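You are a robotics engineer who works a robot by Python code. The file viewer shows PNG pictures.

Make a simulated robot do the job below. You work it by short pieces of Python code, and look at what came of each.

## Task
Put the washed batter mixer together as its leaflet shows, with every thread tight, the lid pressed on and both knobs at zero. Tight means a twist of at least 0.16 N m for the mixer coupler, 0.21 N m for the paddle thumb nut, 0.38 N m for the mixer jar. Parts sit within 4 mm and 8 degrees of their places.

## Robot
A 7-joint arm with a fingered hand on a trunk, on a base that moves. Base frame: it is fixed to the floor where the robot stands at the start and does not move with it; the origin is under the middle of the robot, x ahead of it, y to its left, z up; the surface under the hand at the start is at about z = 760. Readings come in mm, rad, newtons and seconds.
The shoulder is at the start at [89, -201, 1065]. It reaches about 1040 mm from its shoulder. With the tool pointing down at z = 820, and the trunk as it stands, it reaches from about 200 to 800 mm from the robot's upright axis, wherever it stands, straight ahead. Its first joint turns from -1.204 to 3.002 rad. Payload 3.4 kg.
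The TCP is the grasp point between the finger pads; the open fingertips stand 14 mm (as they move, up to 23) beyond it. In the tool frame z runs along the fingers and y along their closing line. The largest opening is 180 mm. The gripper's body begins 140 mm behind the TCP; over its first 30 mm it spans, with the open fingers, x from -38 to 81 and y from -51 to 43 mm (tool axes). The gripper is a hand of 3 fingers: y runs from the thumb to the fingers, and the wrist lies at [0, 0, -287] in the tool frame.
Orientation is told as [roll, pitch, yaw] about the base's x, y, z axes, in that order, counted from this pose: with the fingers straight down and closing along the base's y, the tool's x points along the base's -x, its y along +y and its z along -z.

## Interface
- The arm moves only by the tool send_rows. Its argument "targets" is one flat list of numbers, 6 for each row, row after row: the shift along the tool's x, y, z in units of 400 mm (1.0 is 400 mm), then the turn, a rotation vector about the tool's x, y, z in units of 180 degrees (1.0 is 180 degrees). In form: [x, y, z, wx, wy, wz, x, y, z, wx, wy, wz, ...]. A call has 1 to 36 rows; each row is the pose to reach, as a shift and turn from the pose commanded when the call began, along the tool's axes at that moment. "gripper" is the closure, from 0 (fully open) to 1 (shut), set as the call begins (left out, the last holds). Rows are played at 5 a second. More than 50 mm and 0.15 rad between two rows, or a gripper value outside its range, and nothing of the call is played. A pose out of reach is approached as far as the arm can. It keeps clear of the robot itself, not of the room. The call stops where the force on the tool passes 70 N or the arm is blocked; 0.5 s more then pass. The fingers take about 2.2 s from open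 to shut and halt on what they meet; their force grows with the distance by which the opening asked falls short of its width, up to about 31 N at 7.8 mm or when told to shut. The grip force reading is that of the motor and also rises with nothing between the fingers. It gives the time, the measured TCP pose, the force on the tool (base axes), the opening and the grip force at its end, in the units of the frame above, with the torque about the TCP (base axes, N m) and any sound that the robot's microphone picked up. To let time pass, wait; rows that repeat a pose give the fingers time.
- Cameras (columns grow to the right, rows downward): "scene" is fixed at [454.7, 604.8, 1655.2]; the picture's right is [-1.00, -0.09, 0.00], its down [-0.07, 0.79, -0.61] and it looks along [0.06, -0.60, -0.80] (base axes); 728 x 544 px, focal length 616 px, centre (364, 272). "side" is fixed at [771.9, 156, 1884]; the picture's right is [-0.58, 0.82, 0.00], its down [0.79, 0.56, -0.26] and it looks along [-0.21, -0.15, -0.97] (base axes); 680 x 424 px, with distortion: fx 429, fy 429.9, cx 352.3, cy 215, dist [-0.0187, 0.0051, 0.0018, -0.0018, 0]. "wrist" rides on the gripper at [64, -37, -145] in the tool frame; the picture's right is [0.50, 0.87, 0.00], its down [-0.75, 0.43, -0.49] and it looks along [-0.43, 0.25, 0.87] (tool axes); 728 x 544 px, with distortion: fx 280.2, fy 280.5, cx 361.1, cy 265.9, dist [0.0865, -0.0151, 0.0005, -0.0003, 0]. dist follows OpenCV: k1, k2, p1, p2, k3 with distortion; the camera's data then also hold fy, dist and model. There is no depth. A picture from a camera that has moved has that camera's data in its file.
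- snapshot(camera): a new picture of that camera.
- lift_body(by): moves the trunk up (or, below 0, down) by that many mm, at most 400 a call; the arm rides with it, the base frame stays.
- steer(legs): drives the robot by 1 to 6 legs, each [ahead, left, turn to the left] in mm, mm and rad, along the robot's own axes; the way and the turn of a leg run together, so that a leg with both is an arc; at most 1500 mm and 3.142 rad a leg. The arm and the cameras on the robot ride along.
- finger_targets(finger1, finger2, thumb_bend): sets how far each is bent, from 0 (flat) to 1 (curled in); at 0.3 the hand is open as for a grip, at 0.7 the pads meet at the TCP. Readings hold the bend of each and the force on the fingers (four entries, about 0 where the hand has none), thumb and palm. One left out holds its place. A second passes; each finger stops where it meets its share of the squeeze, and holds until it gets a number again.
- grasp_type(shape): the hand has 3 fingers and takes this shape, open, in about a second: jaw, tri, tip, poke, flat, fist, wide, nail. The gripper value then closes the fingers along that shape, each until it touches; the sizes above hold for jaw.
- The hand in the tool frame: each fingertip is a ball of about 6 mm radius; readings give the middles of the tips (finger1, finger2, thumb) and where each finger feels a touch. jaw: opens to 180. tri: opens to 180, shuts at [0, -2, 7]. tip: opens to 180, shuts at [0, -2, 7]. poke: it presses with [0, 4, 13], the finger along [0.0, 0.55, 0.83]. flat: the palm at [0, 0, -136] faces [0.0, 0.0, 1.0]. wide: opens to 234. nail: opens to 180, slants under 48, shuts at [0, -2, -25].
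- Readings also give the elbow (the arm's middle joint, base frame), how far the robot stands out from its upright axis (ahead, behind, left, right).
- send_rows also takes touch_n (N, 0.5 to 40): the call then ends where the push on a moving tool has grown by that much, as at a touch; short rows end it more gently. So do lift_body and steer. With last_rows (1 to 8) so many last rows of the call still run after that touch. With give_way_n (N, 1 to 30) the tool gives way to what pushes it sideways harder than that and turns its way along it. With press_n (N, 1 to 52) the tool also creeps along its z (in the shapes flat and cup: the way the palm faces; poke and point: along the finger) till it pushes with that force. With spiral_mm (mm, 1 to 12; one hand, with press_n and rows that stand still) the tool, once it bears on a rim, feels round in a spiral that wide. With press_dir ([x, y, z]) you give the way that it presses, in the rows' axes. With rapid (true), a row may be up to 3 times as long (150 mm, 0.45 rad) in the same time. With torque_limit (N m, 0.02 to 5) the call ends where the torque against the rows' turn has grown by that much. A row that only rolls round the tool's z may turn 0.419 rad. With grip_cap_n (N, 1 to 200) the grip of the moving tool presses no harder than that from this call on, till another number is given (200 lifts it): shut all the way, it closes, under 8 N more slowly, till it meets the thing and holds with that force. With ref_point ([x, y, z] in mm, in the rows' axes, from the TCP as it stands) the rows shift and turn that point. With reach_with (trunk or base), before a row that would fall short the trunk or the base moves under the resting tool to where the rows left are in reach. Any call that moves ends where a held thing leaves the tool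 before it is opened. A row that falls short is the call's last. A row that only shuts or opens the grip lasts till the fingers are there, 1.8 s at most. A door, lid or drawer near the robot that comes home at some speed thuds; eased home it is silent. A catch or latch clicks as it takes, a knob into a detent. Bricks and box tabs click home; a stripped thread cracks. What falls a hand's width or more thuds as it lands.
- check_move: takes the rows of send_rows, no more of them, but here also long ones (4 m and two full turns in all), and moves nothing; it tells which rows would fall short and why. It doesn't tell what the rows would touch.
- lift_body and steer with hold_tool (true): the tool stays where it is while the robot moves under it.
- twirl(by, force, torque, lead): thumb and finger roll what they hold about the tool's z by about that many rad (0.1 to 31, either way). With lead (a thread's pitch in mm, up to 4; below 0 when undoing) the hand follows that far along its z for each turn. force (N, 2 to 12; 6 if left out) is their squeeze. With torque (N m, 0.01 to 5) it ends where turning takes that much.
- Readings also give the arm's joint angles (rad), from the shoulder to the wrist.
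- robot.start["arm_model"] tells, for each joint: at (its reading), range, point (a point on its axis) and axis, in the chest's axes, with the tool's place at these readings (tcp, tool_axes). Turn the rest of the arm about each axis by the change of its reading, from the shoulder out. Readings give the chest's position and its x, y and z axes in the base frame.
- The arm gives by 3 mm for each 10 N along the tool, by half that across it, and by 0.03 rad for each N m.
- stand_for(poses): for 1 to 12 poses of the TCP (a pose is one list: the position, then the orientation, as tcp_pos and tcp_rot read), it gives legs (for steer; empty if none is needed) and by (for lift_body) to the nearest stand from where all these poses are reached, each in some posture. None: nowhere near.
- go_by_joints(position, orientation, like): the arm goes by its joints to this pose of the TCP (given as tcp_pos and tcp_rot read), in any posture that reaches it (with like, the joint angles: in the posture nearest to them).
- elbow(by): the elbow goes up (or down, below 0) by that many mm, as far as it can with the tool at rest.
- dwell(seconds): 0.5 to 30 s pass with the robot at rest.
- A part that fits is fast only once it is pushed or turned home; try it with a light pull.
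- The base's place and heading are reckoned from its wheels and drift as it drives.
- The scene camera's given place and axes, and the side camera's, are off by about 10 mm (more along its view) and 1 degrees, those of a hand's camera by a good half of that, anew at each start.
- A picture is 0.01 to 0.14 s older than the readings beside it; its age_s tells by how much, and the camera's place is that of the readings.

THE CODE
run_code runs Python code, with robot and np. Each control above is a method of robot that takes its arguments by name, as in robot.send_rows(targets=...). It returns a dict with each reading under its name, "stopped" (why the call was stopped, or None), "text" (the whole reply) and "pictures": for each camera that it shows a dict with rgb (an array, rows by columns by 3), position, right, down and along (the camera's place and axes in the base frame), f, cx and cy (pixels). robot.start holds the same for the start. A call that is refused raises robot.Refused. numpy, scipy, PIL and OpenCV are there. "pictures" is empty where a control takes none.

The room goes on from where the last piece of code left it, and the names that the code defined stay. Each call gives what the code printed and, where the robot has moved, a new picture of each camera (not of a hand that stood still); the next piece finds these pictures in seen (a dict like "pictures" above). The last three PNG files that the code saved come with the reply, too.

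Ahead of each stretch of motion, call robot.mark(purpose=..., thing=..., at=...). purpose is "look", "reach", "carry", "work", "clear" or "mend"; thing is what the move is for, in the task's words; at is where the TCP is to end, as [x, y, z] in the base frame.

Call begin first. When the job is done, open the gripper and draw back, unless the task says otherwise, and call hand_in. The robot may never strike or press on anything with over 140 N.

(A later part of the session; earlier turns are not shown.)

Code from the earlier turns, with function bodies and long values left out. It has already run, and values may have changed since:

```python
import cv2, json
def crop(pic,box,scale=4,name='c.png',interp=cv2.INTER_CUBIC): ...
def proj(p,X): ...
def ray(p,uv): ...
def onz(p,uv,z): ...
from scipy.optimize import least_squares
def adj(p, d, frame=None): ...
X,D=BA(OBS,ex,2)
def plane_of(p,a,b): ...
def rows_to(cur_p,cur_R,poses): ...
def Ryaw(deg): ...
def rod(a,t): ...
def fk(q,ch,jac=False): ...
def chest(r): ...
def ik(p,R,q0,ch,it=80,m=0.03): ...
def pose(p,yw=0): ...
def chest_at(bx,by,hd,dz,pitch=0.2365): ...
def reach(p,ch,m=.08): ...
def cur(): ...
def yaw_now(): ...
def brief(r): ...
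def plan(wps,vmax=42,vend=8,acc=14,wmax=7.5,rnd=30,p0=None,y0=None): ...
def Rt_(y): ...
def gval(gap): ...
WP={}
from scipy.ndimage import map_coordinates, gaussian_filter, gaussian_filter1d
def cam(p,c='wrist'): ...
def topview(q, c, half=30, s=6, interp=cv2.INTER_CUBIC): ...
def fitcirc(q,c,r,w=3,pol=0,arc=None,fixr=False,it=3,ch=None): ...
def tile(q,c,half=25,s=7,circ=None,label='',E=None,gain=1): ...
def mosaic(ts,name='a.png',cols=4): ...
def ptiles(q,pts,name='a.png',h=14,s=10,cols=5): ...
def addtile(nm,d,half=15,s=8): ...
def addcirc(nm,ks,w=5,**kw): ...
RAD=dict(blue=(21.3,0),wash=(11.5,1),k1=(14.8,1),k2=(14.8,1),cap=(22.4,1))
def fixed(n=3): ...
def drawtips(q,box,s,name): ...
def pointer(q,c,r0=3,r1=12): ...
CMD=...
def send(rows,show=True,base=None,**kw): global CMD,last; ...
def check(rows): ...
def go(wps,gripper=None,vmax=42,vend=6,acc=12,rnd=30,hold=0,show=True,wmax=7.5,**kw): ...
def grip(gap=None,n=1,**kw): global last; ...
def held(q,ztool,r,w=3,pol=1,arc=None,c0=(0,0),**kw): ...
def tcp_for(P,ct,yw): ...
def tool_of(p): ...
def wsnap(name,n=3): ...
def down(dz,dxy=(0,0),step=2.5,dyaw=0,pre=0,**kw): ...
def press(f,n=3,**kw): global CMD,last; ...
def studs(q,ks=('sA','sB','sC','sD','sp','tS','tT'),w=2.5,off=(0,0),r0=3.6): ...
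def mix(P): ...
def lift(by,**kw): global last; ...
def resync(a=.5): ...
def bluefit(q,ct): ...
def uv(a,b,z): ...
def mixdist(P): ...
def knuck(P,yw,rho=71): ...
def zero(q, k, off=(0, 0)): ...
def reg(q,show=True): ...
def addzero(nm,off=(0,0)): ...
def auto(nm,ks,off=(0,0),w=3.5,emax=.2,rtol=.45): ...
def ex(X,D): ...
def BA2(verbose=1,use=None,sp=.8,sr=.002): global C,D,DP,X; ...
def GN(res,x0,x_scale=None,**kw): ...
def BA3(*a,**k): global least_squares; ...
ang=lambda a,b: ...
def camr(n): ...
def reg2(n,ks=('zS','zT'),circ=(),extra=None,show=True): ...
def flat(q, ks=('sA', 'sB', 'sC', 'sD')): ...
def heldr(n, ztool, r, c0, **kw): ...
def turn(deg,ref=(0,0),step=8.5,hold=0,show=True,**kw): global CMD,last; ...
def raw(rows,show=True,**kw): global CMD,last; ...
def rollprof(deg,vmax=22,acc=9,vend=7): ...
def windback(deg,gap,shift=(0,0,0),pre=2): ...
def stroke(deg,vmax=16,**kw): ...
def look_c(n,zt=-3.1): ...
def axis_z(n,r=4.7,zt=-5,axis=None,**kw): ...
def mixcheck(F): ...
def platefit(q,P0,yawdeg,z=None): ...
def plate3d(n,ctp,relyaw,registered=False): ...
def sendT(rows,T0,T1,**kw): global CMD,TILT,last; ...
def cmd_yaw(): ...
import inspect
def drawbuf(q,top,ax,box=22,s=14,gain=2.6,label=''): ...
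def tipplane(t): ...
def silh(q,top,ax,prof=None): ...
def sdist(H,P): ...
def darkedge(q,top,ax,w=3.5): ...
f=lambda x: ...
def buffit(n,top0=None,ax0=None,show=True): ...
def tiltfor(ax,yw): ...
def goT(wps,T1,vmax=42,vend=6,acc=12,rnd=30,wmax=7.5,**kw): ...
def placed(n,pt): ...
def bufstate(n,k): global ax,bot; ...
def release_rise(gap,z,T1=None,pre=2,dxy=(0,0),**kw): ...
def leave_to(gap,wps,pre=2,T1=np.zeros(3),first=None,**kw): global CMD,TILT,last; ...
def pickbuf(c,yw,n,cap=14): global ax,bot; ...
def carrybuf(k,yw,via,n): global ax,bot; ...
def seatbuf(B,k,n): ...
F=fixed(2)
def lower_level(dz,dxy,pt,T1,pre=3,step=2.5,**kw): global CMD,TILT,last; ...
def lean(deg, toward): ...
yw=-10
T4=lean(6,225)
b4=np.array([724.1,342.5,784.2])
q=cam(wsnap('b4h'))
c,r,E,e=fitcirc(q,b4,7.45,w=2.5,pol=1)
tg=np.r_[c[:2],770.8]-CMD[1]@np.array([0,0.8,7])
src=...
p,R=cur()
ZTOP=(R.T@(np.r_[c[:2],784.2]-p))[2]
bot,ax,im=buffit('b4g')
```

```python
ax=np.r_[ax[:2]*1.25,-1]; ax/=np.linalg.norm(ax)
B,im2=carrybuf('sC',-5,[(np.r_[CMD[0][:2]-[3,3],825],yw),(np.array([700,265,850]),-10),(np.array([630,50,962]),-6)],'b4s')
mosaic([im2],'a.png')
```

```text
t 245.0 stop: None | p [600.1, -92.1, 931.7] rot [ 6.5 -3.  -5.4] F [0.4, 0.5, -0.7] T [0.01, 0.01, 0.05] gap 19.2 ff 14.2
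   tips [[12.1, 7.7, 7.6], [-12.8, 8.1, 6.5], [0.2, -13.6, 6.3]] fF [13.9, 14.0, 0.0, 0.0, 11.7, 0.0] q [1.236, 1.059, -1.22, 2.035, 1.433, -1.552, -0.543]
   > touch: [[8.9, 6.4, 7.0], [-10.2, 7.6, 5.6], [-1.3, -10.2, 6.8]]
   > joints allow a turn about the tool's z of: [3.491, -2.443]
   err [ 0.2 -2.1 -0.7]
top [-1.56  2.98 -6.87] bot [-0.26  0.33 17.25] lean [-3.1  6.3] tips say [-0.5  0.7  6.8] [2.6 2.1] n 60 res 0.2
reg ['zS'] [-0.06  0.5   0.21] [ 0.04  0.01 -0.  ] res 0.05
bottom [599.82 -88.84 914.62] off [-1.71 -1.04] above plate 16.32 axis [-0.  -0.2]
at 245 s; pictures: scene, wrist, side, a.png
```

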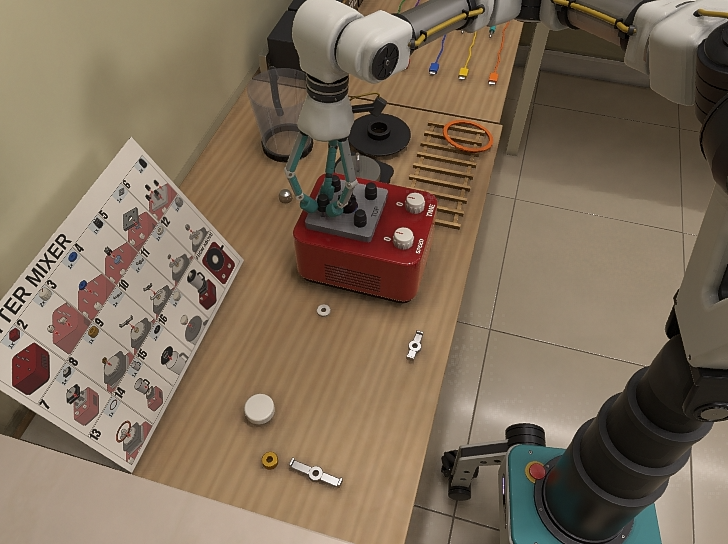

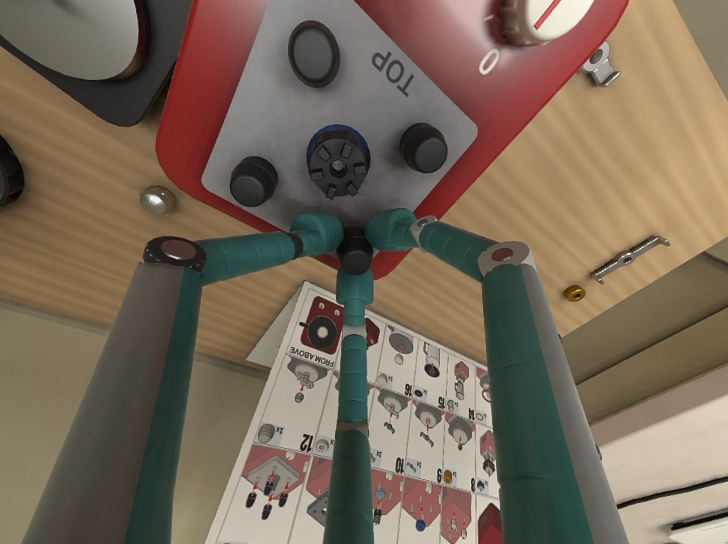

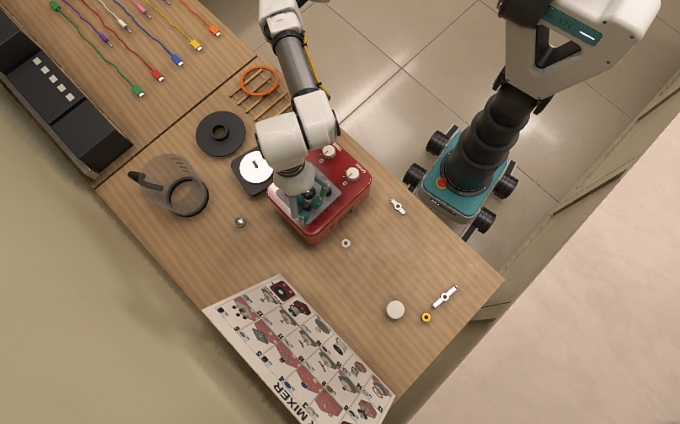

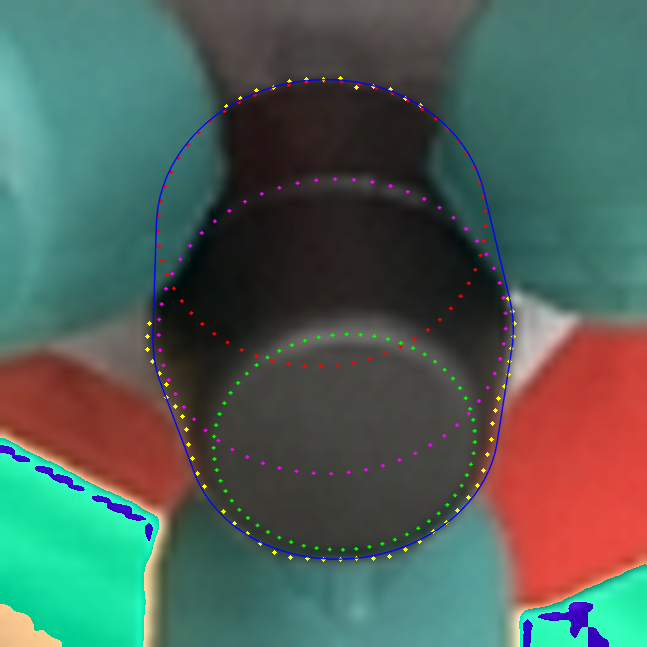

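```python
q=camr('b4s'); ts=[]; d=[]
for k in ('sA','sB','sD'):
    X['t'+k]=np.r_[X[k][:2],922.6]; RAD['t'+k]=(7.5,1)
    cc,r,E,e=fitcirc(q,X['t'+k],7.5,w=2,pol=1); print(k,np.round(cc-X['t'+k],2),round(r,2),round(e,2)); d.append(cc-X['t'+k])
d=np.mean(d,0); B2=B-0.5*d; print(B2-X['sC'])
if np.abs(d).max()<1.2:
    B,im=seatbuf(B2,'sC','b4d')
```

```text
sA [-0.23  0.03  0.  ] 7.59 0.1
sB [-0.32  0.05  0.  ] 7.37 0.1
sD [-0.45  0.22  0.  ] 7.56 0.1
[-1.54609585 -1.0876875   4.44433876]
t 247.6 stop: stopped in row 9: the force on the tool changed by as much as was asked; the commanded pose now lies on the row's line, as far along as the tool got | p [599.9, -90.6, 914.6] rot [ 6.5 -3.2 -5.3] F [0.6, -3.6, 2.1] T [-0.09, 0.0, -0.02] gap 19.3 ff 14.0
   tips [[12.1, 7.7, 7.6], [-13.7, 7.1, 6.9], [0.2, -13.6, 6.3]] fF [13.2, 14.4, 0.0, 0.0, 13.6, 0.1] q [1.208, 1.052, -1.23, 2.026, 1.401, -1.527, -0.543]
   > touch: [[9.2, 5.8, 6.7], [-9.8, 6.4, 5.9], [-0.6, -10.0, 7.3]]
   > joints allow a turn about the tool's z of: [3.491, -2.443]
   > heard: snap
   > stopped in row 9: the force on the tool changed by as much as was asked; the commanded pose now lies on the row's line, as far along as the tool got
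   err [-1.6 -1.6  2.5]
top [-2.8   3.42 -6.53] bot [-0.55  0.22 17.45] lean [-5.4  7.6] tips say [-0.6  0.8  6.9] [1.5 2.7] n 61 res 0.28
reg ['zS'] [-0.26  0.32  0.19] [0.02 0.02 0.  ] res 0.04
bottom [601.81 -87.64 897.42] off [0.28 0.16] above plate -0.88 axis [2.4 0.8]
at 248 s; pictures: scene, wrist, side
```

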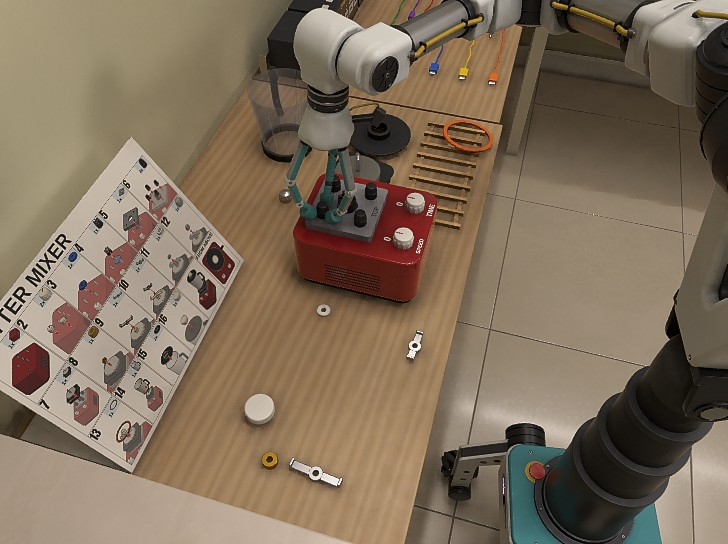

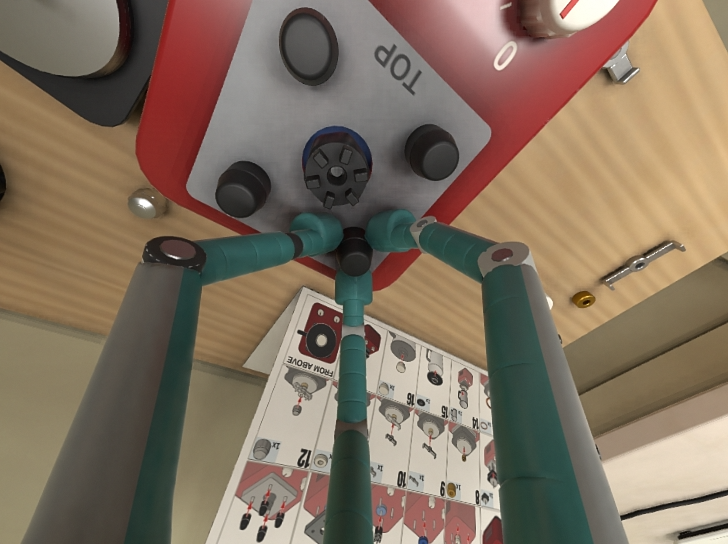

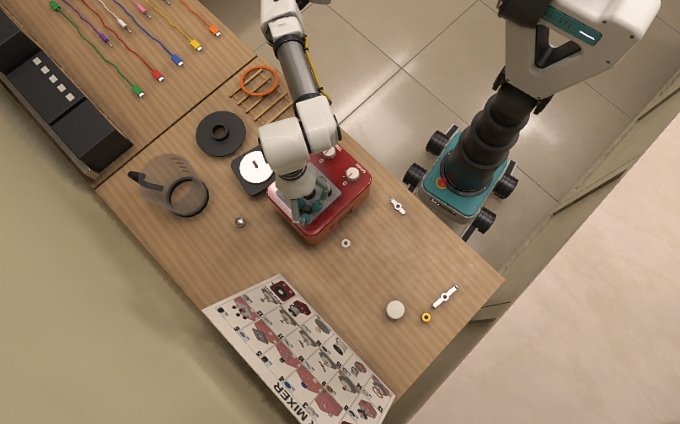

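```python
F0=fixed(3)
ts=[]
for n in ['b1s','b2s','b2d','pl_rel','b3s','b3d']:
    ts.append(tile(camr(n),np.array([566.5,-295,797]),85,3,label=n,gain=2))
mosaic(ts,'a.png',3)
print(F.keys())
ts=[tile(F[c_],np.array([566.5,-295,797]),85,3,label=c_,gain=2) for c_ in ('scene','side')]
ts+=[tile(adj(seen[c_],D[c_]),np.array([566.5,-295,797]),85,3,label=c_,gain=2) for c_ in ('scene','side')]
mosaic(ts,'b.png',2)
crop(camr('b2s'),(10,90,200,260),6,'c.png')
```

```text
dict_keys(['scene', 'side'])
at 248 s; pictures: a.png, b.png, c.png
```

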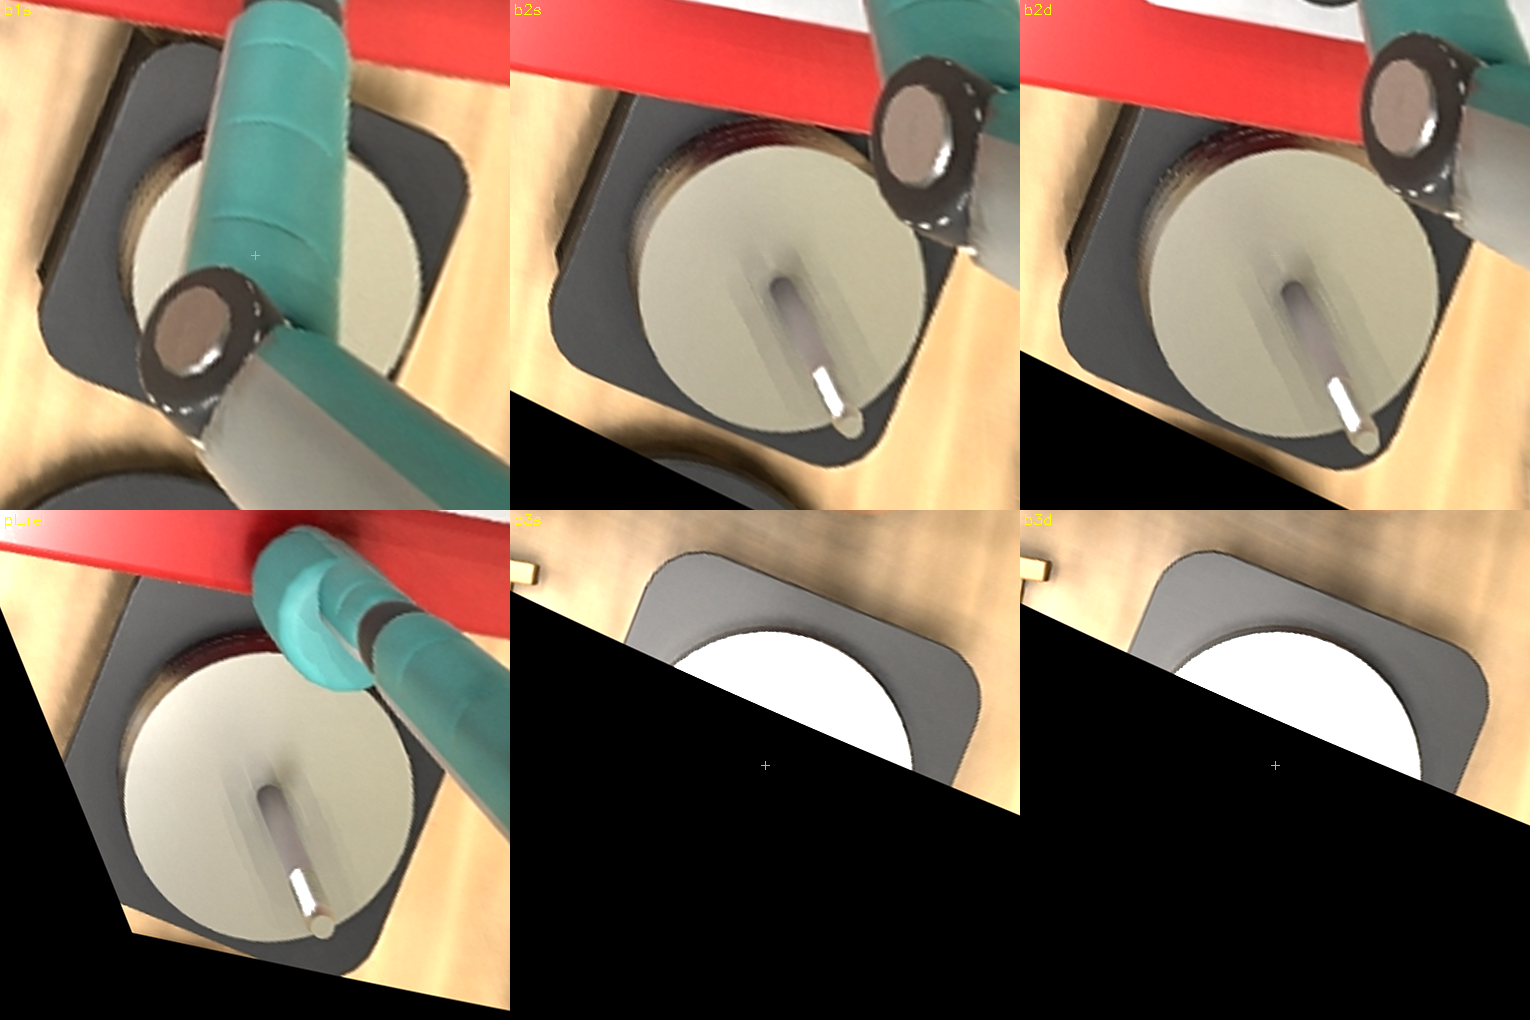

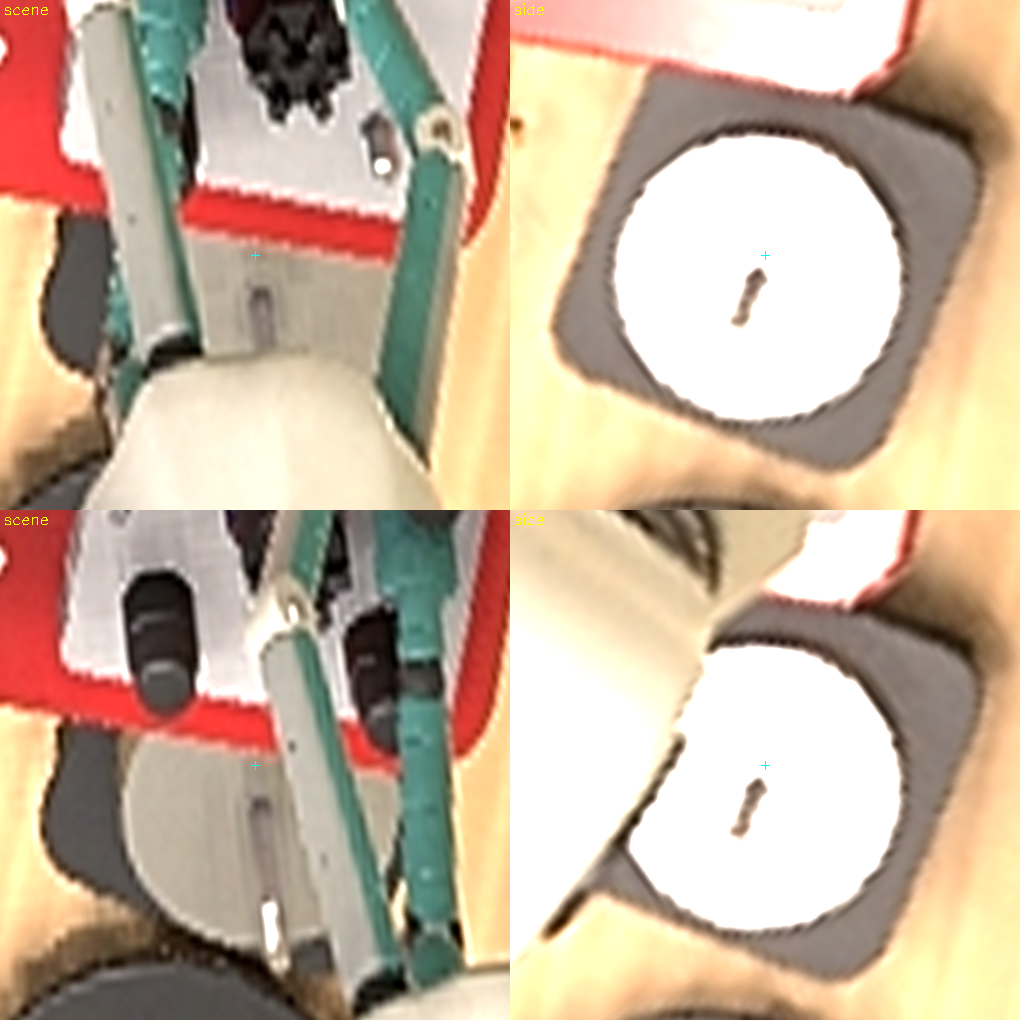

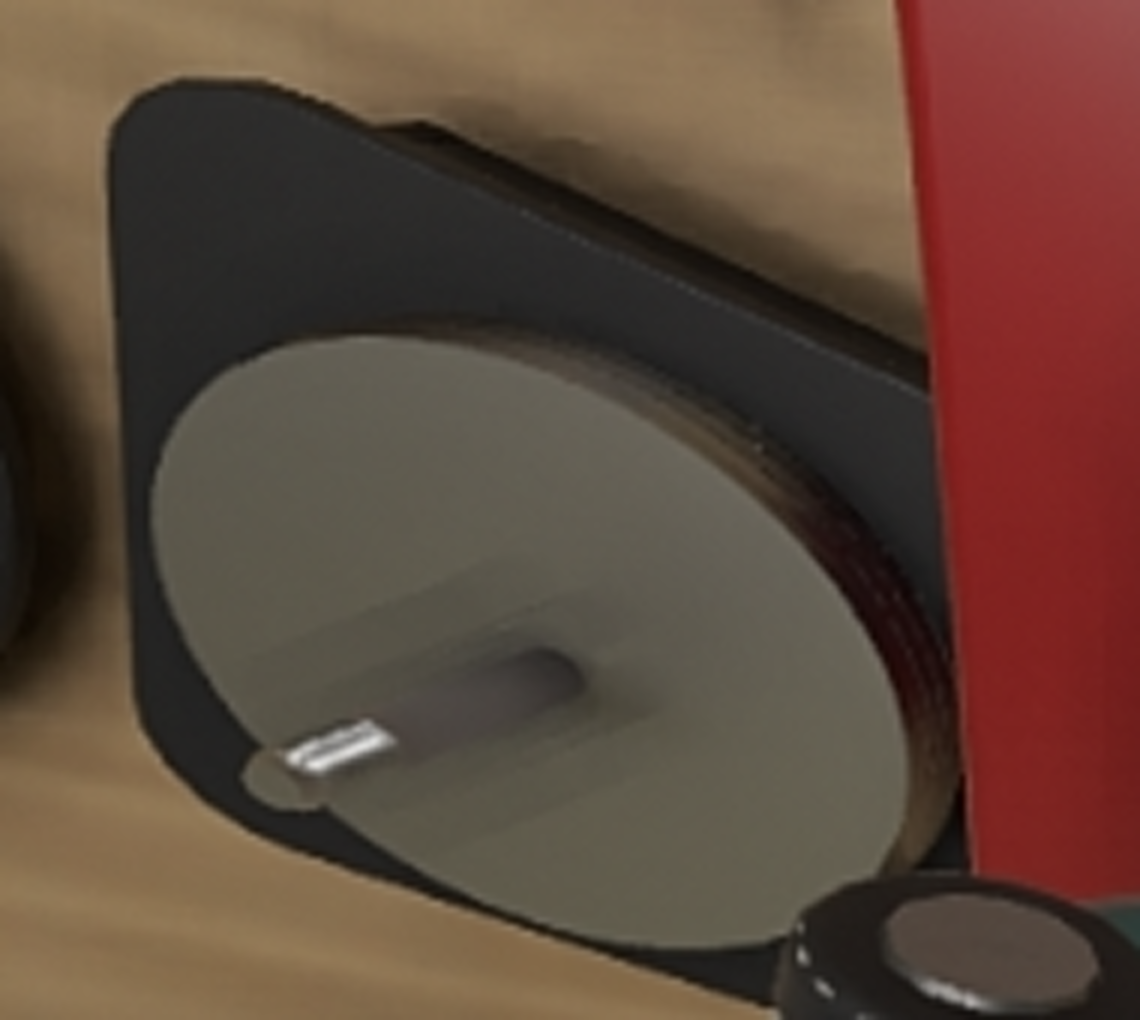

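```python
def edgepts(q,P,N,w=3,pol=0):
    """edge points along normals N from points P (3D, in their plane)"""
    im=q['rgb'].astype(np.float32); t=np.arange(-w,w+.01,.1); Q=P[:,None,:]+t[None,:,None]*N[:,None,:]
    U=proj(q,Q.reshape(-1,3)); v=np.stack([map_coordinates(im[...,j],[U[:,1],U[:,0]],order=3,mode='nearest') for j in range(3)],-1).reshape(len(P),len(t),3)
    g=gaussian_filter1d(v,2,axis=1,order=1); m=np.linalg.norm(g,axis=2) if pol==0 else -pol*g.sum(2)
    i=m.argmax(1); st=m.max(1); U=U.reshape(len(P),len(t),2); h,wd=im.shape[:2]
    ins=(U[:,0].min(1)>2)&(U[:,-1].min(1)>2)&(U[:,:,0].max(1)<wd-3)&(U[:,:,1].max(1)<h-3)
    ok=(i>0)&(i<len(t)-1)&ins&(st>.25*np.percentile(st[ins],70) if ins.any() else False)
    return U[np.arange(len(P)),i][ok],ok
def onzs(q,U,z): return np.array([onz(q,u_,z) for u_ in U]).reshape(-1,3)
def sqpts(c,a,h,z,ext=.6,n=16):
    P=[];N=[];K=[]
    for k in range(4):
        b=np.radians(a+90*k); nn=np.array([np.cos(b),np.sin(b),0]); tt=np.array([-nn[1],nn[0],0])
        for s_ in np.linspace(-ext,ext,n): P.append(np.r_[c[:2],z]+h*nn+s_*h*tt); N.append(nn); K.append(k)
    return np.array(P),np.array(N),np.array(K)
views=[camr(n) for n in ['b1s','b1d','b2s','b2d','pl_rel','b3s','b3d','b4s','b4d']]+[F['side']]
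x=np.array([566.5,-295,811.4,45.5,797,-22,58.5])
for w in (3,2,1.5):
    obs=[]
    a=np.radians(np.arange(0,360,6)); N=np.c_[np.cos(a),np.sin(a),0*a]
    for q in views:
        U,ok=edgepts(q,x[:3]+x[3]*N,N,w,pol=1); rd=np.array([ray(q,u_) for u_ in U]) if len(U) else None
        P,Nn,K=sqpts(x[:2],x[5],x[6],x[4]); U2,ok2=edgepts(q,P,Nn,w,pol=-1)
        d=lambda U:(onzs(q,U,800)-q['position']) if len(U) else np.zeros((0,3))
        obs.append((q['position'],d(U),d(U2),K[ok2]))
    def f(x):
        o=[]
        for c0,d1,d2,K in obs:
            P=c0+d1*((x[2]-c0[2])/d1[:,2])[:,None]; o.append(np.linalg.norm(P[:,:2]-x[:2],axis=1)-x[3])
            P=c0+d2*((x[4]-c0[2])/d2[:,2])[:,None]; b=np.radians(x[5]+90*K); o.append((P[:,0]-x[0])*np.cos(b)+(P[:,1]-x[1])*np.sin(b)-x[6])
        return np.concatenate(o)
    s=least_squares(lambda y:f(x+y),np.zeros(7),loss='cauchy',f_scale=.3); x=x+s.x; print(np.round(x,2),np.median(np.abs(s.fun)),len(s.fun))
JB=x.copy()
def drawjb(q,c,a,zsq,box=85,s=3,gain=2):
    im=tile(q,np.r_[c[:2],zsq],box,s,gain=gain); P,_,_=sqpts(c,a,JB[6],zsq,.75)
    for p_ in P: cv2.circle(im,(int((p_[0]-c[0]+box)*s),int((box-(p_[1]-c[1]))*s)),1,(0,255,0),-1)
    return im
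mosaic([drawjb(views[i],x,x[5],x[4]) for i in (0,2,4,5,7,9)],'a.png',3)
q=cam(WP['b4h']); crop(q,(0,220,330,544),4,'b.png')
q=cam(WP['b3h']); crop(q,(0,0,330,544),3,'c.png')
```

```text
[ 566.87 -295.68  810.68   45.57  795.72  -21.99   60.24] 0.23900031563503887 689
[ 566.87 -295.7   810.65   45.57  795.64  -21.98   60.29] 0.21417459194515942 677
[ 566.87 -295.73  810.61   45.59  795.52  -21.98   60.35] 0.22536806384740515 667
at 248 s; pictures: a.png, b.png, c.png
```

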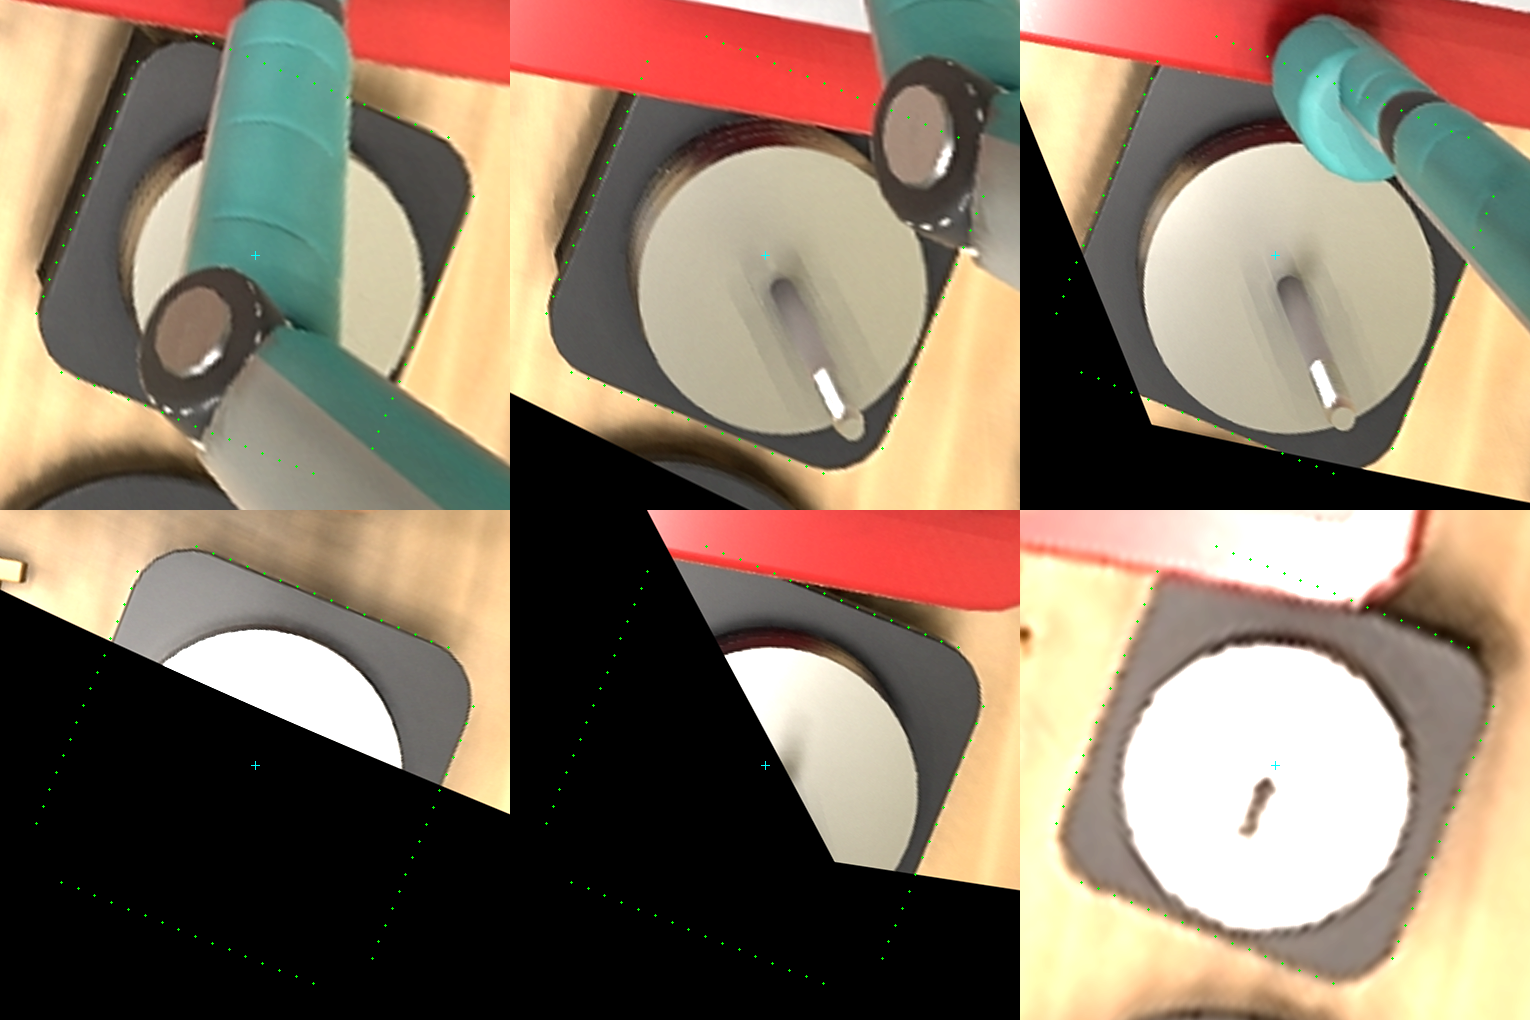

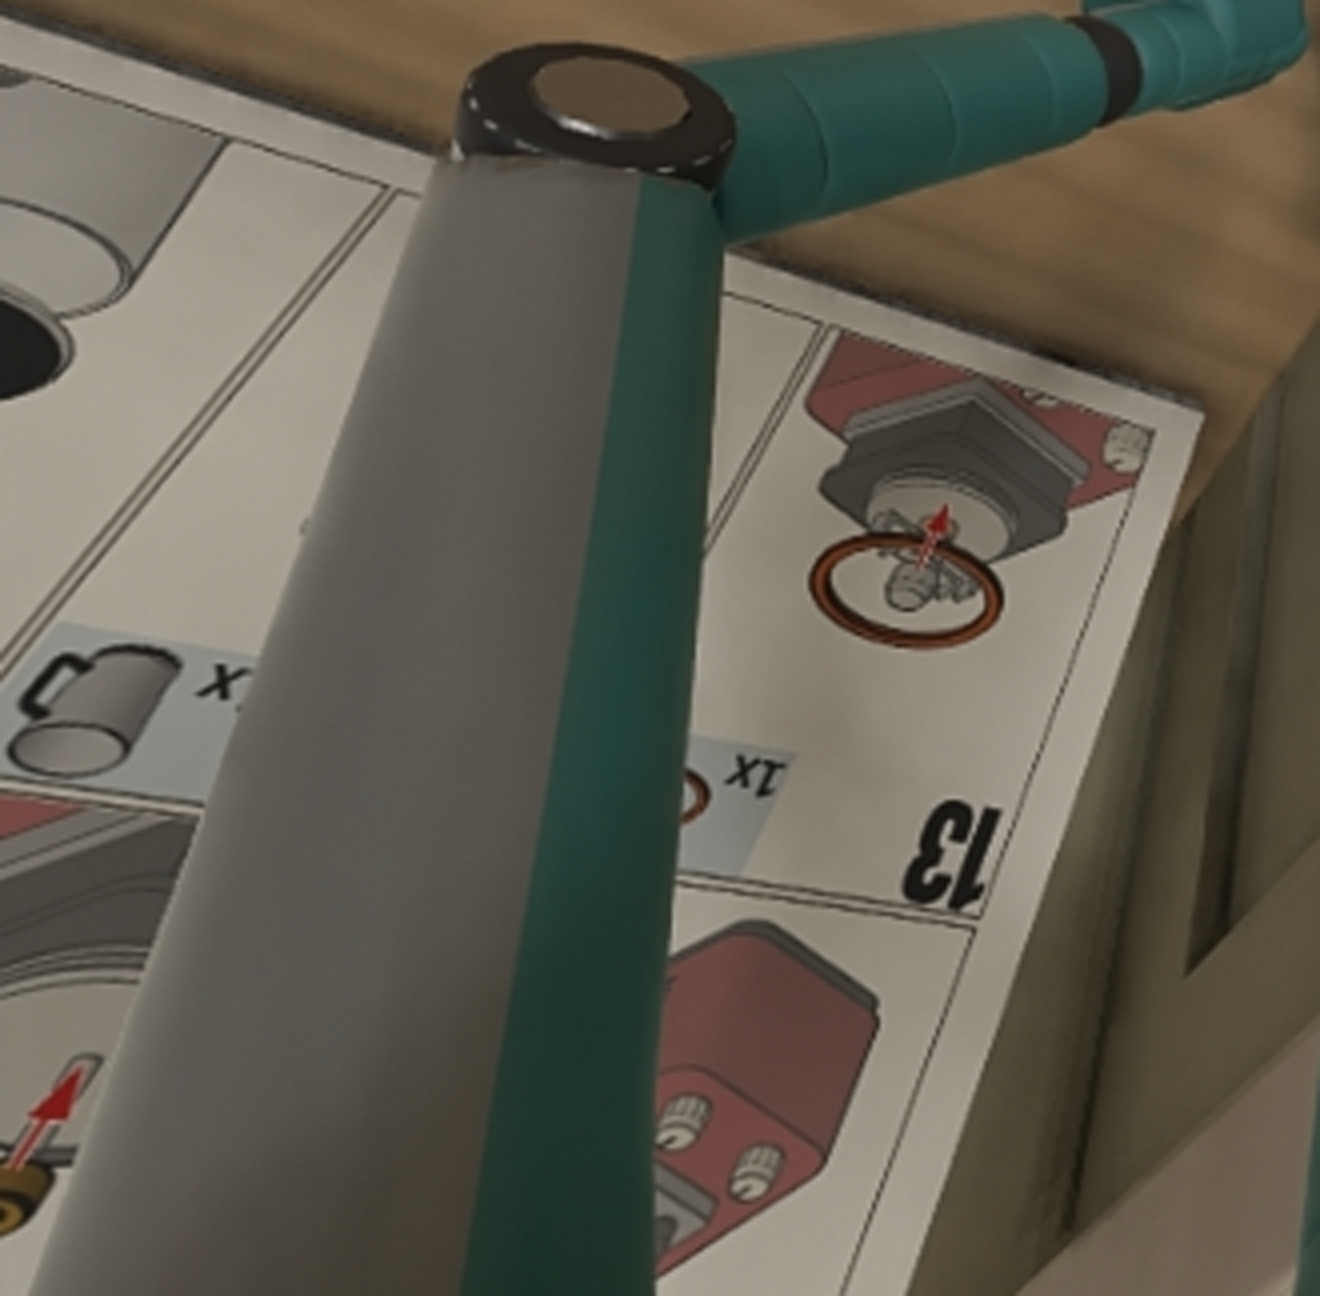

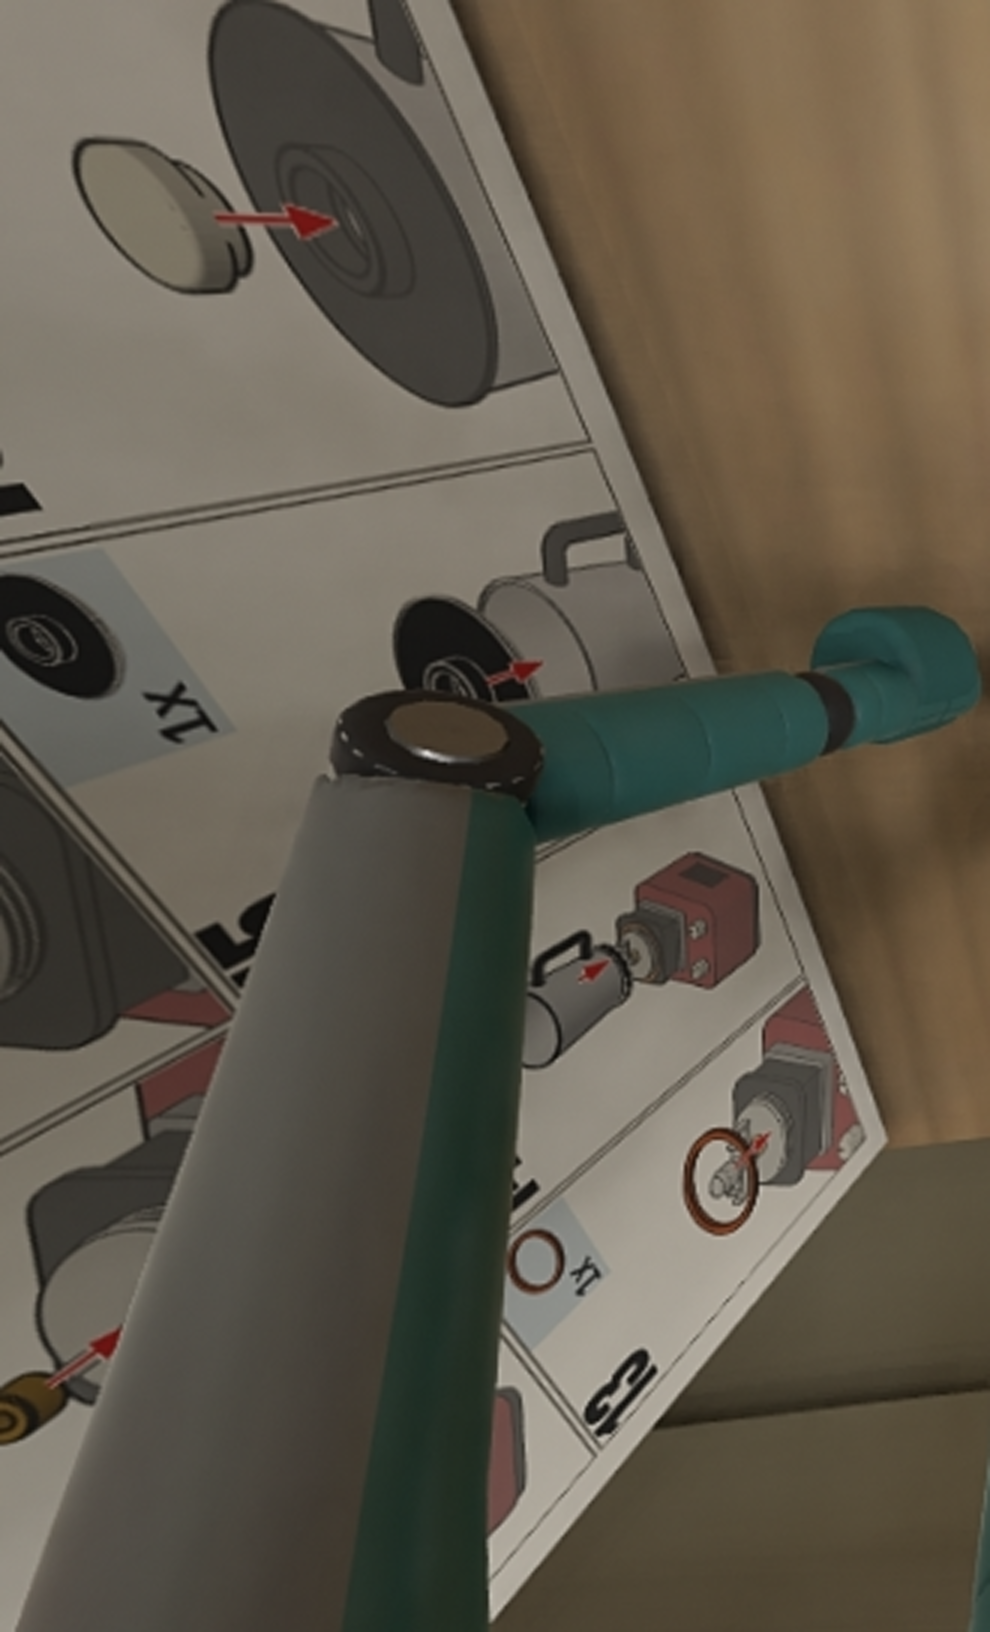

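```python
robot.mark(purpose='clear',thing='buffer',at=[599.9,-90.6,955])
release_rise(37,955)
robot.mark(purpose='reach',thing='jar base',at=[566.9,-295.7,812])
yw=-16
leave_to(112,[(np.array([572,-270,955]),-14),(np.r_[JB[:2],900],yw),(np.r_[JB[:2],836],yw)],pre=0,rnd=40,vend=4,vmax=36)
q=cam(wsnap('jbh'))
def jbfit(q,c,zd,a,w0=3,show=True):
    x=np.array([c[0],c[1],zd,a]); an=np.radians(np.arange(0,360,5)); N=np.c_[np.cos(an),np.sin(an),0*an]; c0=q['position']
    for w in (w0,2,1.5):
        U,ok=edgepts(q,x[:3]+45.6*N,N,w,pol=1); P,Nn,K=sqpts(x[:2],x[3],60.2,x[2]-15.0,n=24); U2,ok2=edgepts(q,P,Nn,w,pol=0); K=K[ok2]
        d1=onzs(q,U,700)-c0; d2=onzs(q,U2,700)-c0
        def f(y):
            z=x+y; P=c0+d1*((z[2]-c0[2])/d1[:,2])[:,None]; o1=np.linalg.norm(P[:,:2]-z[:2],axis=1)-45.6
            P=c0+d2*((z[2]-15-c0[2])/d2[:,2])[:,None]; b=np.radians(z[3]+90*K); o2=(P[:,0]-z[0])*np.cos(b)+(P[:,1]-z[1])*np.sin(b)-60.2
            return np.r_[o1,o1,o2]
        s=least_squares(f,np.zeros(4),loss='cauchy',f_scale=.25); x=x+s.x
    im=tile(q,np.r_[x[:2],x[2]-15],85,4,E=onzs(q,np.r_[U,U2],x[2]-15)[:,:2],gain=1.6)
    if show: print('jar base',np.round(x,2),'res',np.round(np.median(np.abs(s.fun)),2),len(U),len(U2))
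    return x,im
x,im=jbfit(q,JB,810.6,-22); mosaic([im],'a.png')
```

```text
t 249.0 stop: None | p [598.1, -89.4, 953.3] rot [ 6.6 -3.2 -5.3] F [0.2, 0.4, -0.1] T [0.0, -0.02, 0.01] gap 37.4 ff 0.1
   tips [[20.6, 12.9, 7.5], [-21.6, 12.4, 7.2], [0.2, -24.9, 7.4]] fF [0.0, 0.1, 0.0, 0.1, 0.0, 0.0] q [1.26, 1.056, -1.189, 2.044, 1.466, -1.593, -0.531]
   > joints allow a turn about the tool's z of: [3.491, -2.443]
   err [-1.8  1.2 -1.7]
t 251.9 stop: None | p [567.4, -295.8, 834.9] rot [ -0.1   0.1 -16. ] F [0.1, 0.2, 0.0] T [0.0, 0.01, 0.01] gap 111.6 ff 0.1
   tips [[54.9, 31.3, 6.7], [-53.8, 31.1, 7.5], [0.5, -61.4, 6.9]] fF [0.0, 0.0, 0.0, 0.0, 0.0, 0.0] q [1.049, 1.265, -1.246, 1.799, 1.361, -1.414, -0.766]
   > joints allow a turn about the tool's z of: [3.665, -2.094]
   err [ 0.5 -0.1 -1.1]
jar base [ 566.76 -296.78  809.29  -21.83] res 0.1 72 86
at 252 s; pictures: scene, wrist, side, a.png
```

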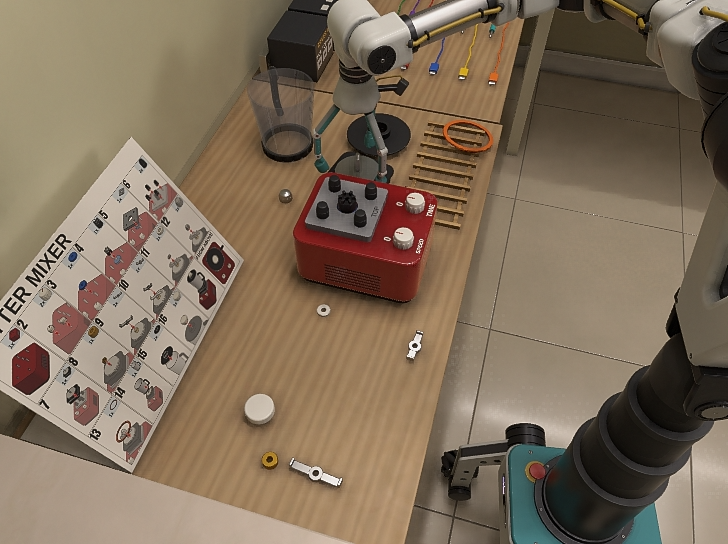

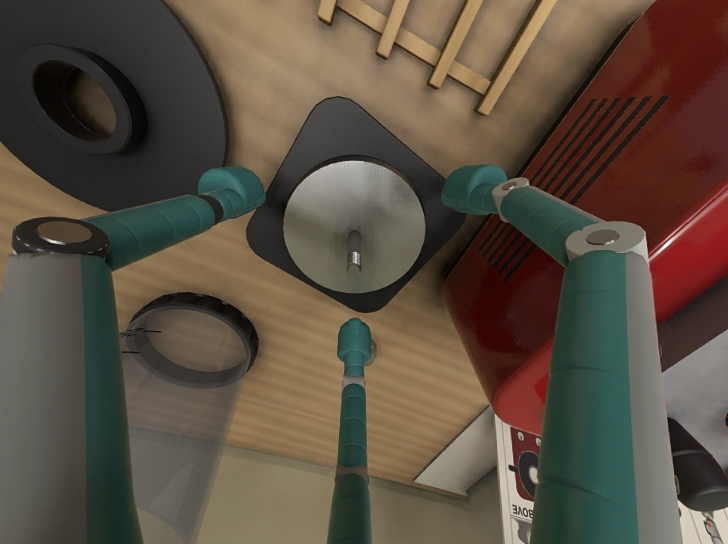

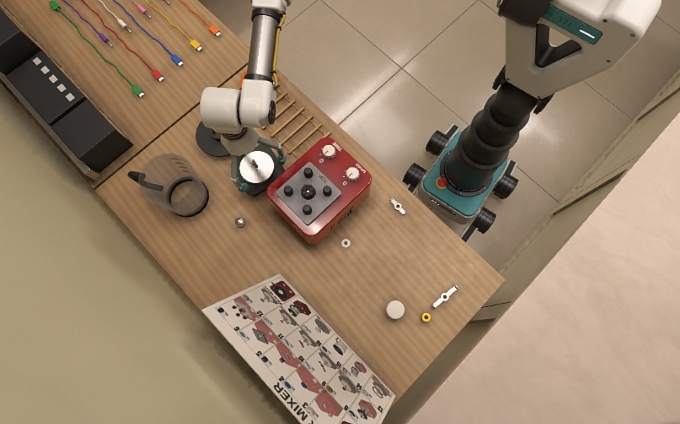

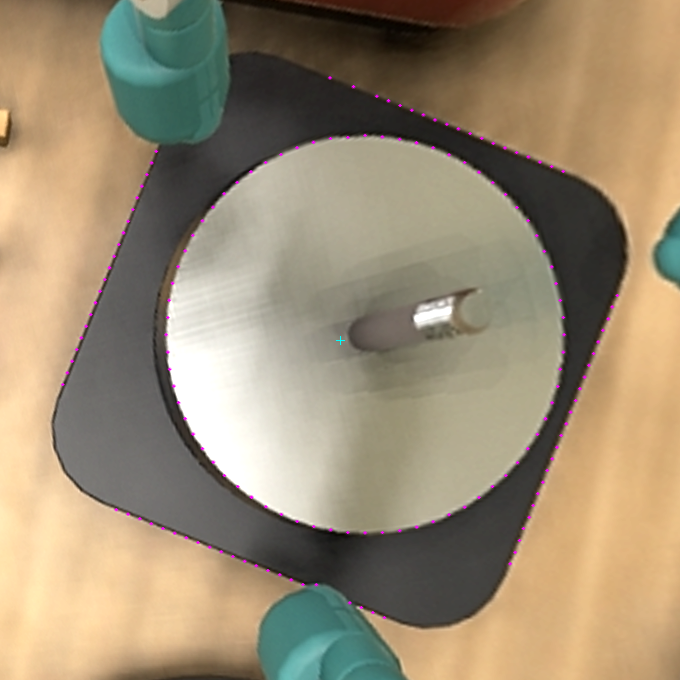

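```python
err=cur()[0]-CMD[0]
tg=tcp_for(np.r_[x[:2]-0.4*err[:2],811.0],np.array([0,0.3]),yw)
go([(np.r_[tg[:2],824],yw),(tg,yw)],vmax=12,vend=3,acc=6,rnd=5,gripper=gval(104))
grip(None,n=5,grip_cap_n=200)
q=cam(wsnap('jbg')); x,im=jbfit(q,x,809.8,-22); p,R=q['tcp']; ctj=R.T@(x[:3]-p); print(ctj)
ts=[im]
mosaic(ts,'a.png')
```

```text
t 253.3 stop: None | p [566.8, -296.0, 812.5] rot [ -0.1  -0.2 -16. ] F [0.3, -0.2, 2.5] T [0.08, -0.09, 0.01] gap 104.2 ff 0.0
   tips [[50.1, 28.5, 6.6], [-50.3, 29.0, 6.3], [0.4, -59.7, 7.5]] fF [1.3, 1.7, 0.1, 0.0, 0.1, 0.1] q [1.014, 1.251, -1.258, 1.78, 1.335, -1.368, -0.764]
   > touch: [[52.3, 29.5, 14.1], [-52.1, 30.0, 13.4], -]
   > joints allow a turn about the tool's z of: [3.665, -2.094]
   err [0.3 1.  1.5]
t 255.0 stop: None | p [565.7, -296.0, 811.8] rot [  0.   -0.1 -16.1] F [0.2, -2.0, 3.4] T [0.13, -0.03, -0.05] gap 84.8 ff 30.7
   tips [[41.9, 25.1, 6.8], [-42.3, 25.0, 7.6], [0.1, -47.8, 6.3]] fF [30.0, 28.7, 0.1, 0.1, 30.1, 0.0] q [1.012, 1.253, -1.258, 1.78, 1.337, -1.367, -0.766]
   > mean force: [-0.13, -0.06, 2.86]
   > touch: [[40.5, 24.3, 6.8], [-39.5, 24.2, 6.4], [0.0, -44.7, 6.0]]
   > joints allow a turn about the tool's z of: [3.665, -2.094]
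jar base [ 566.21 -294.53  809.74  -21.76] res 0.09 69 71
[-1.1219604   1.11401294  1.50333755]
at 255 s; pictures: scene, wrist, side, a.png
```

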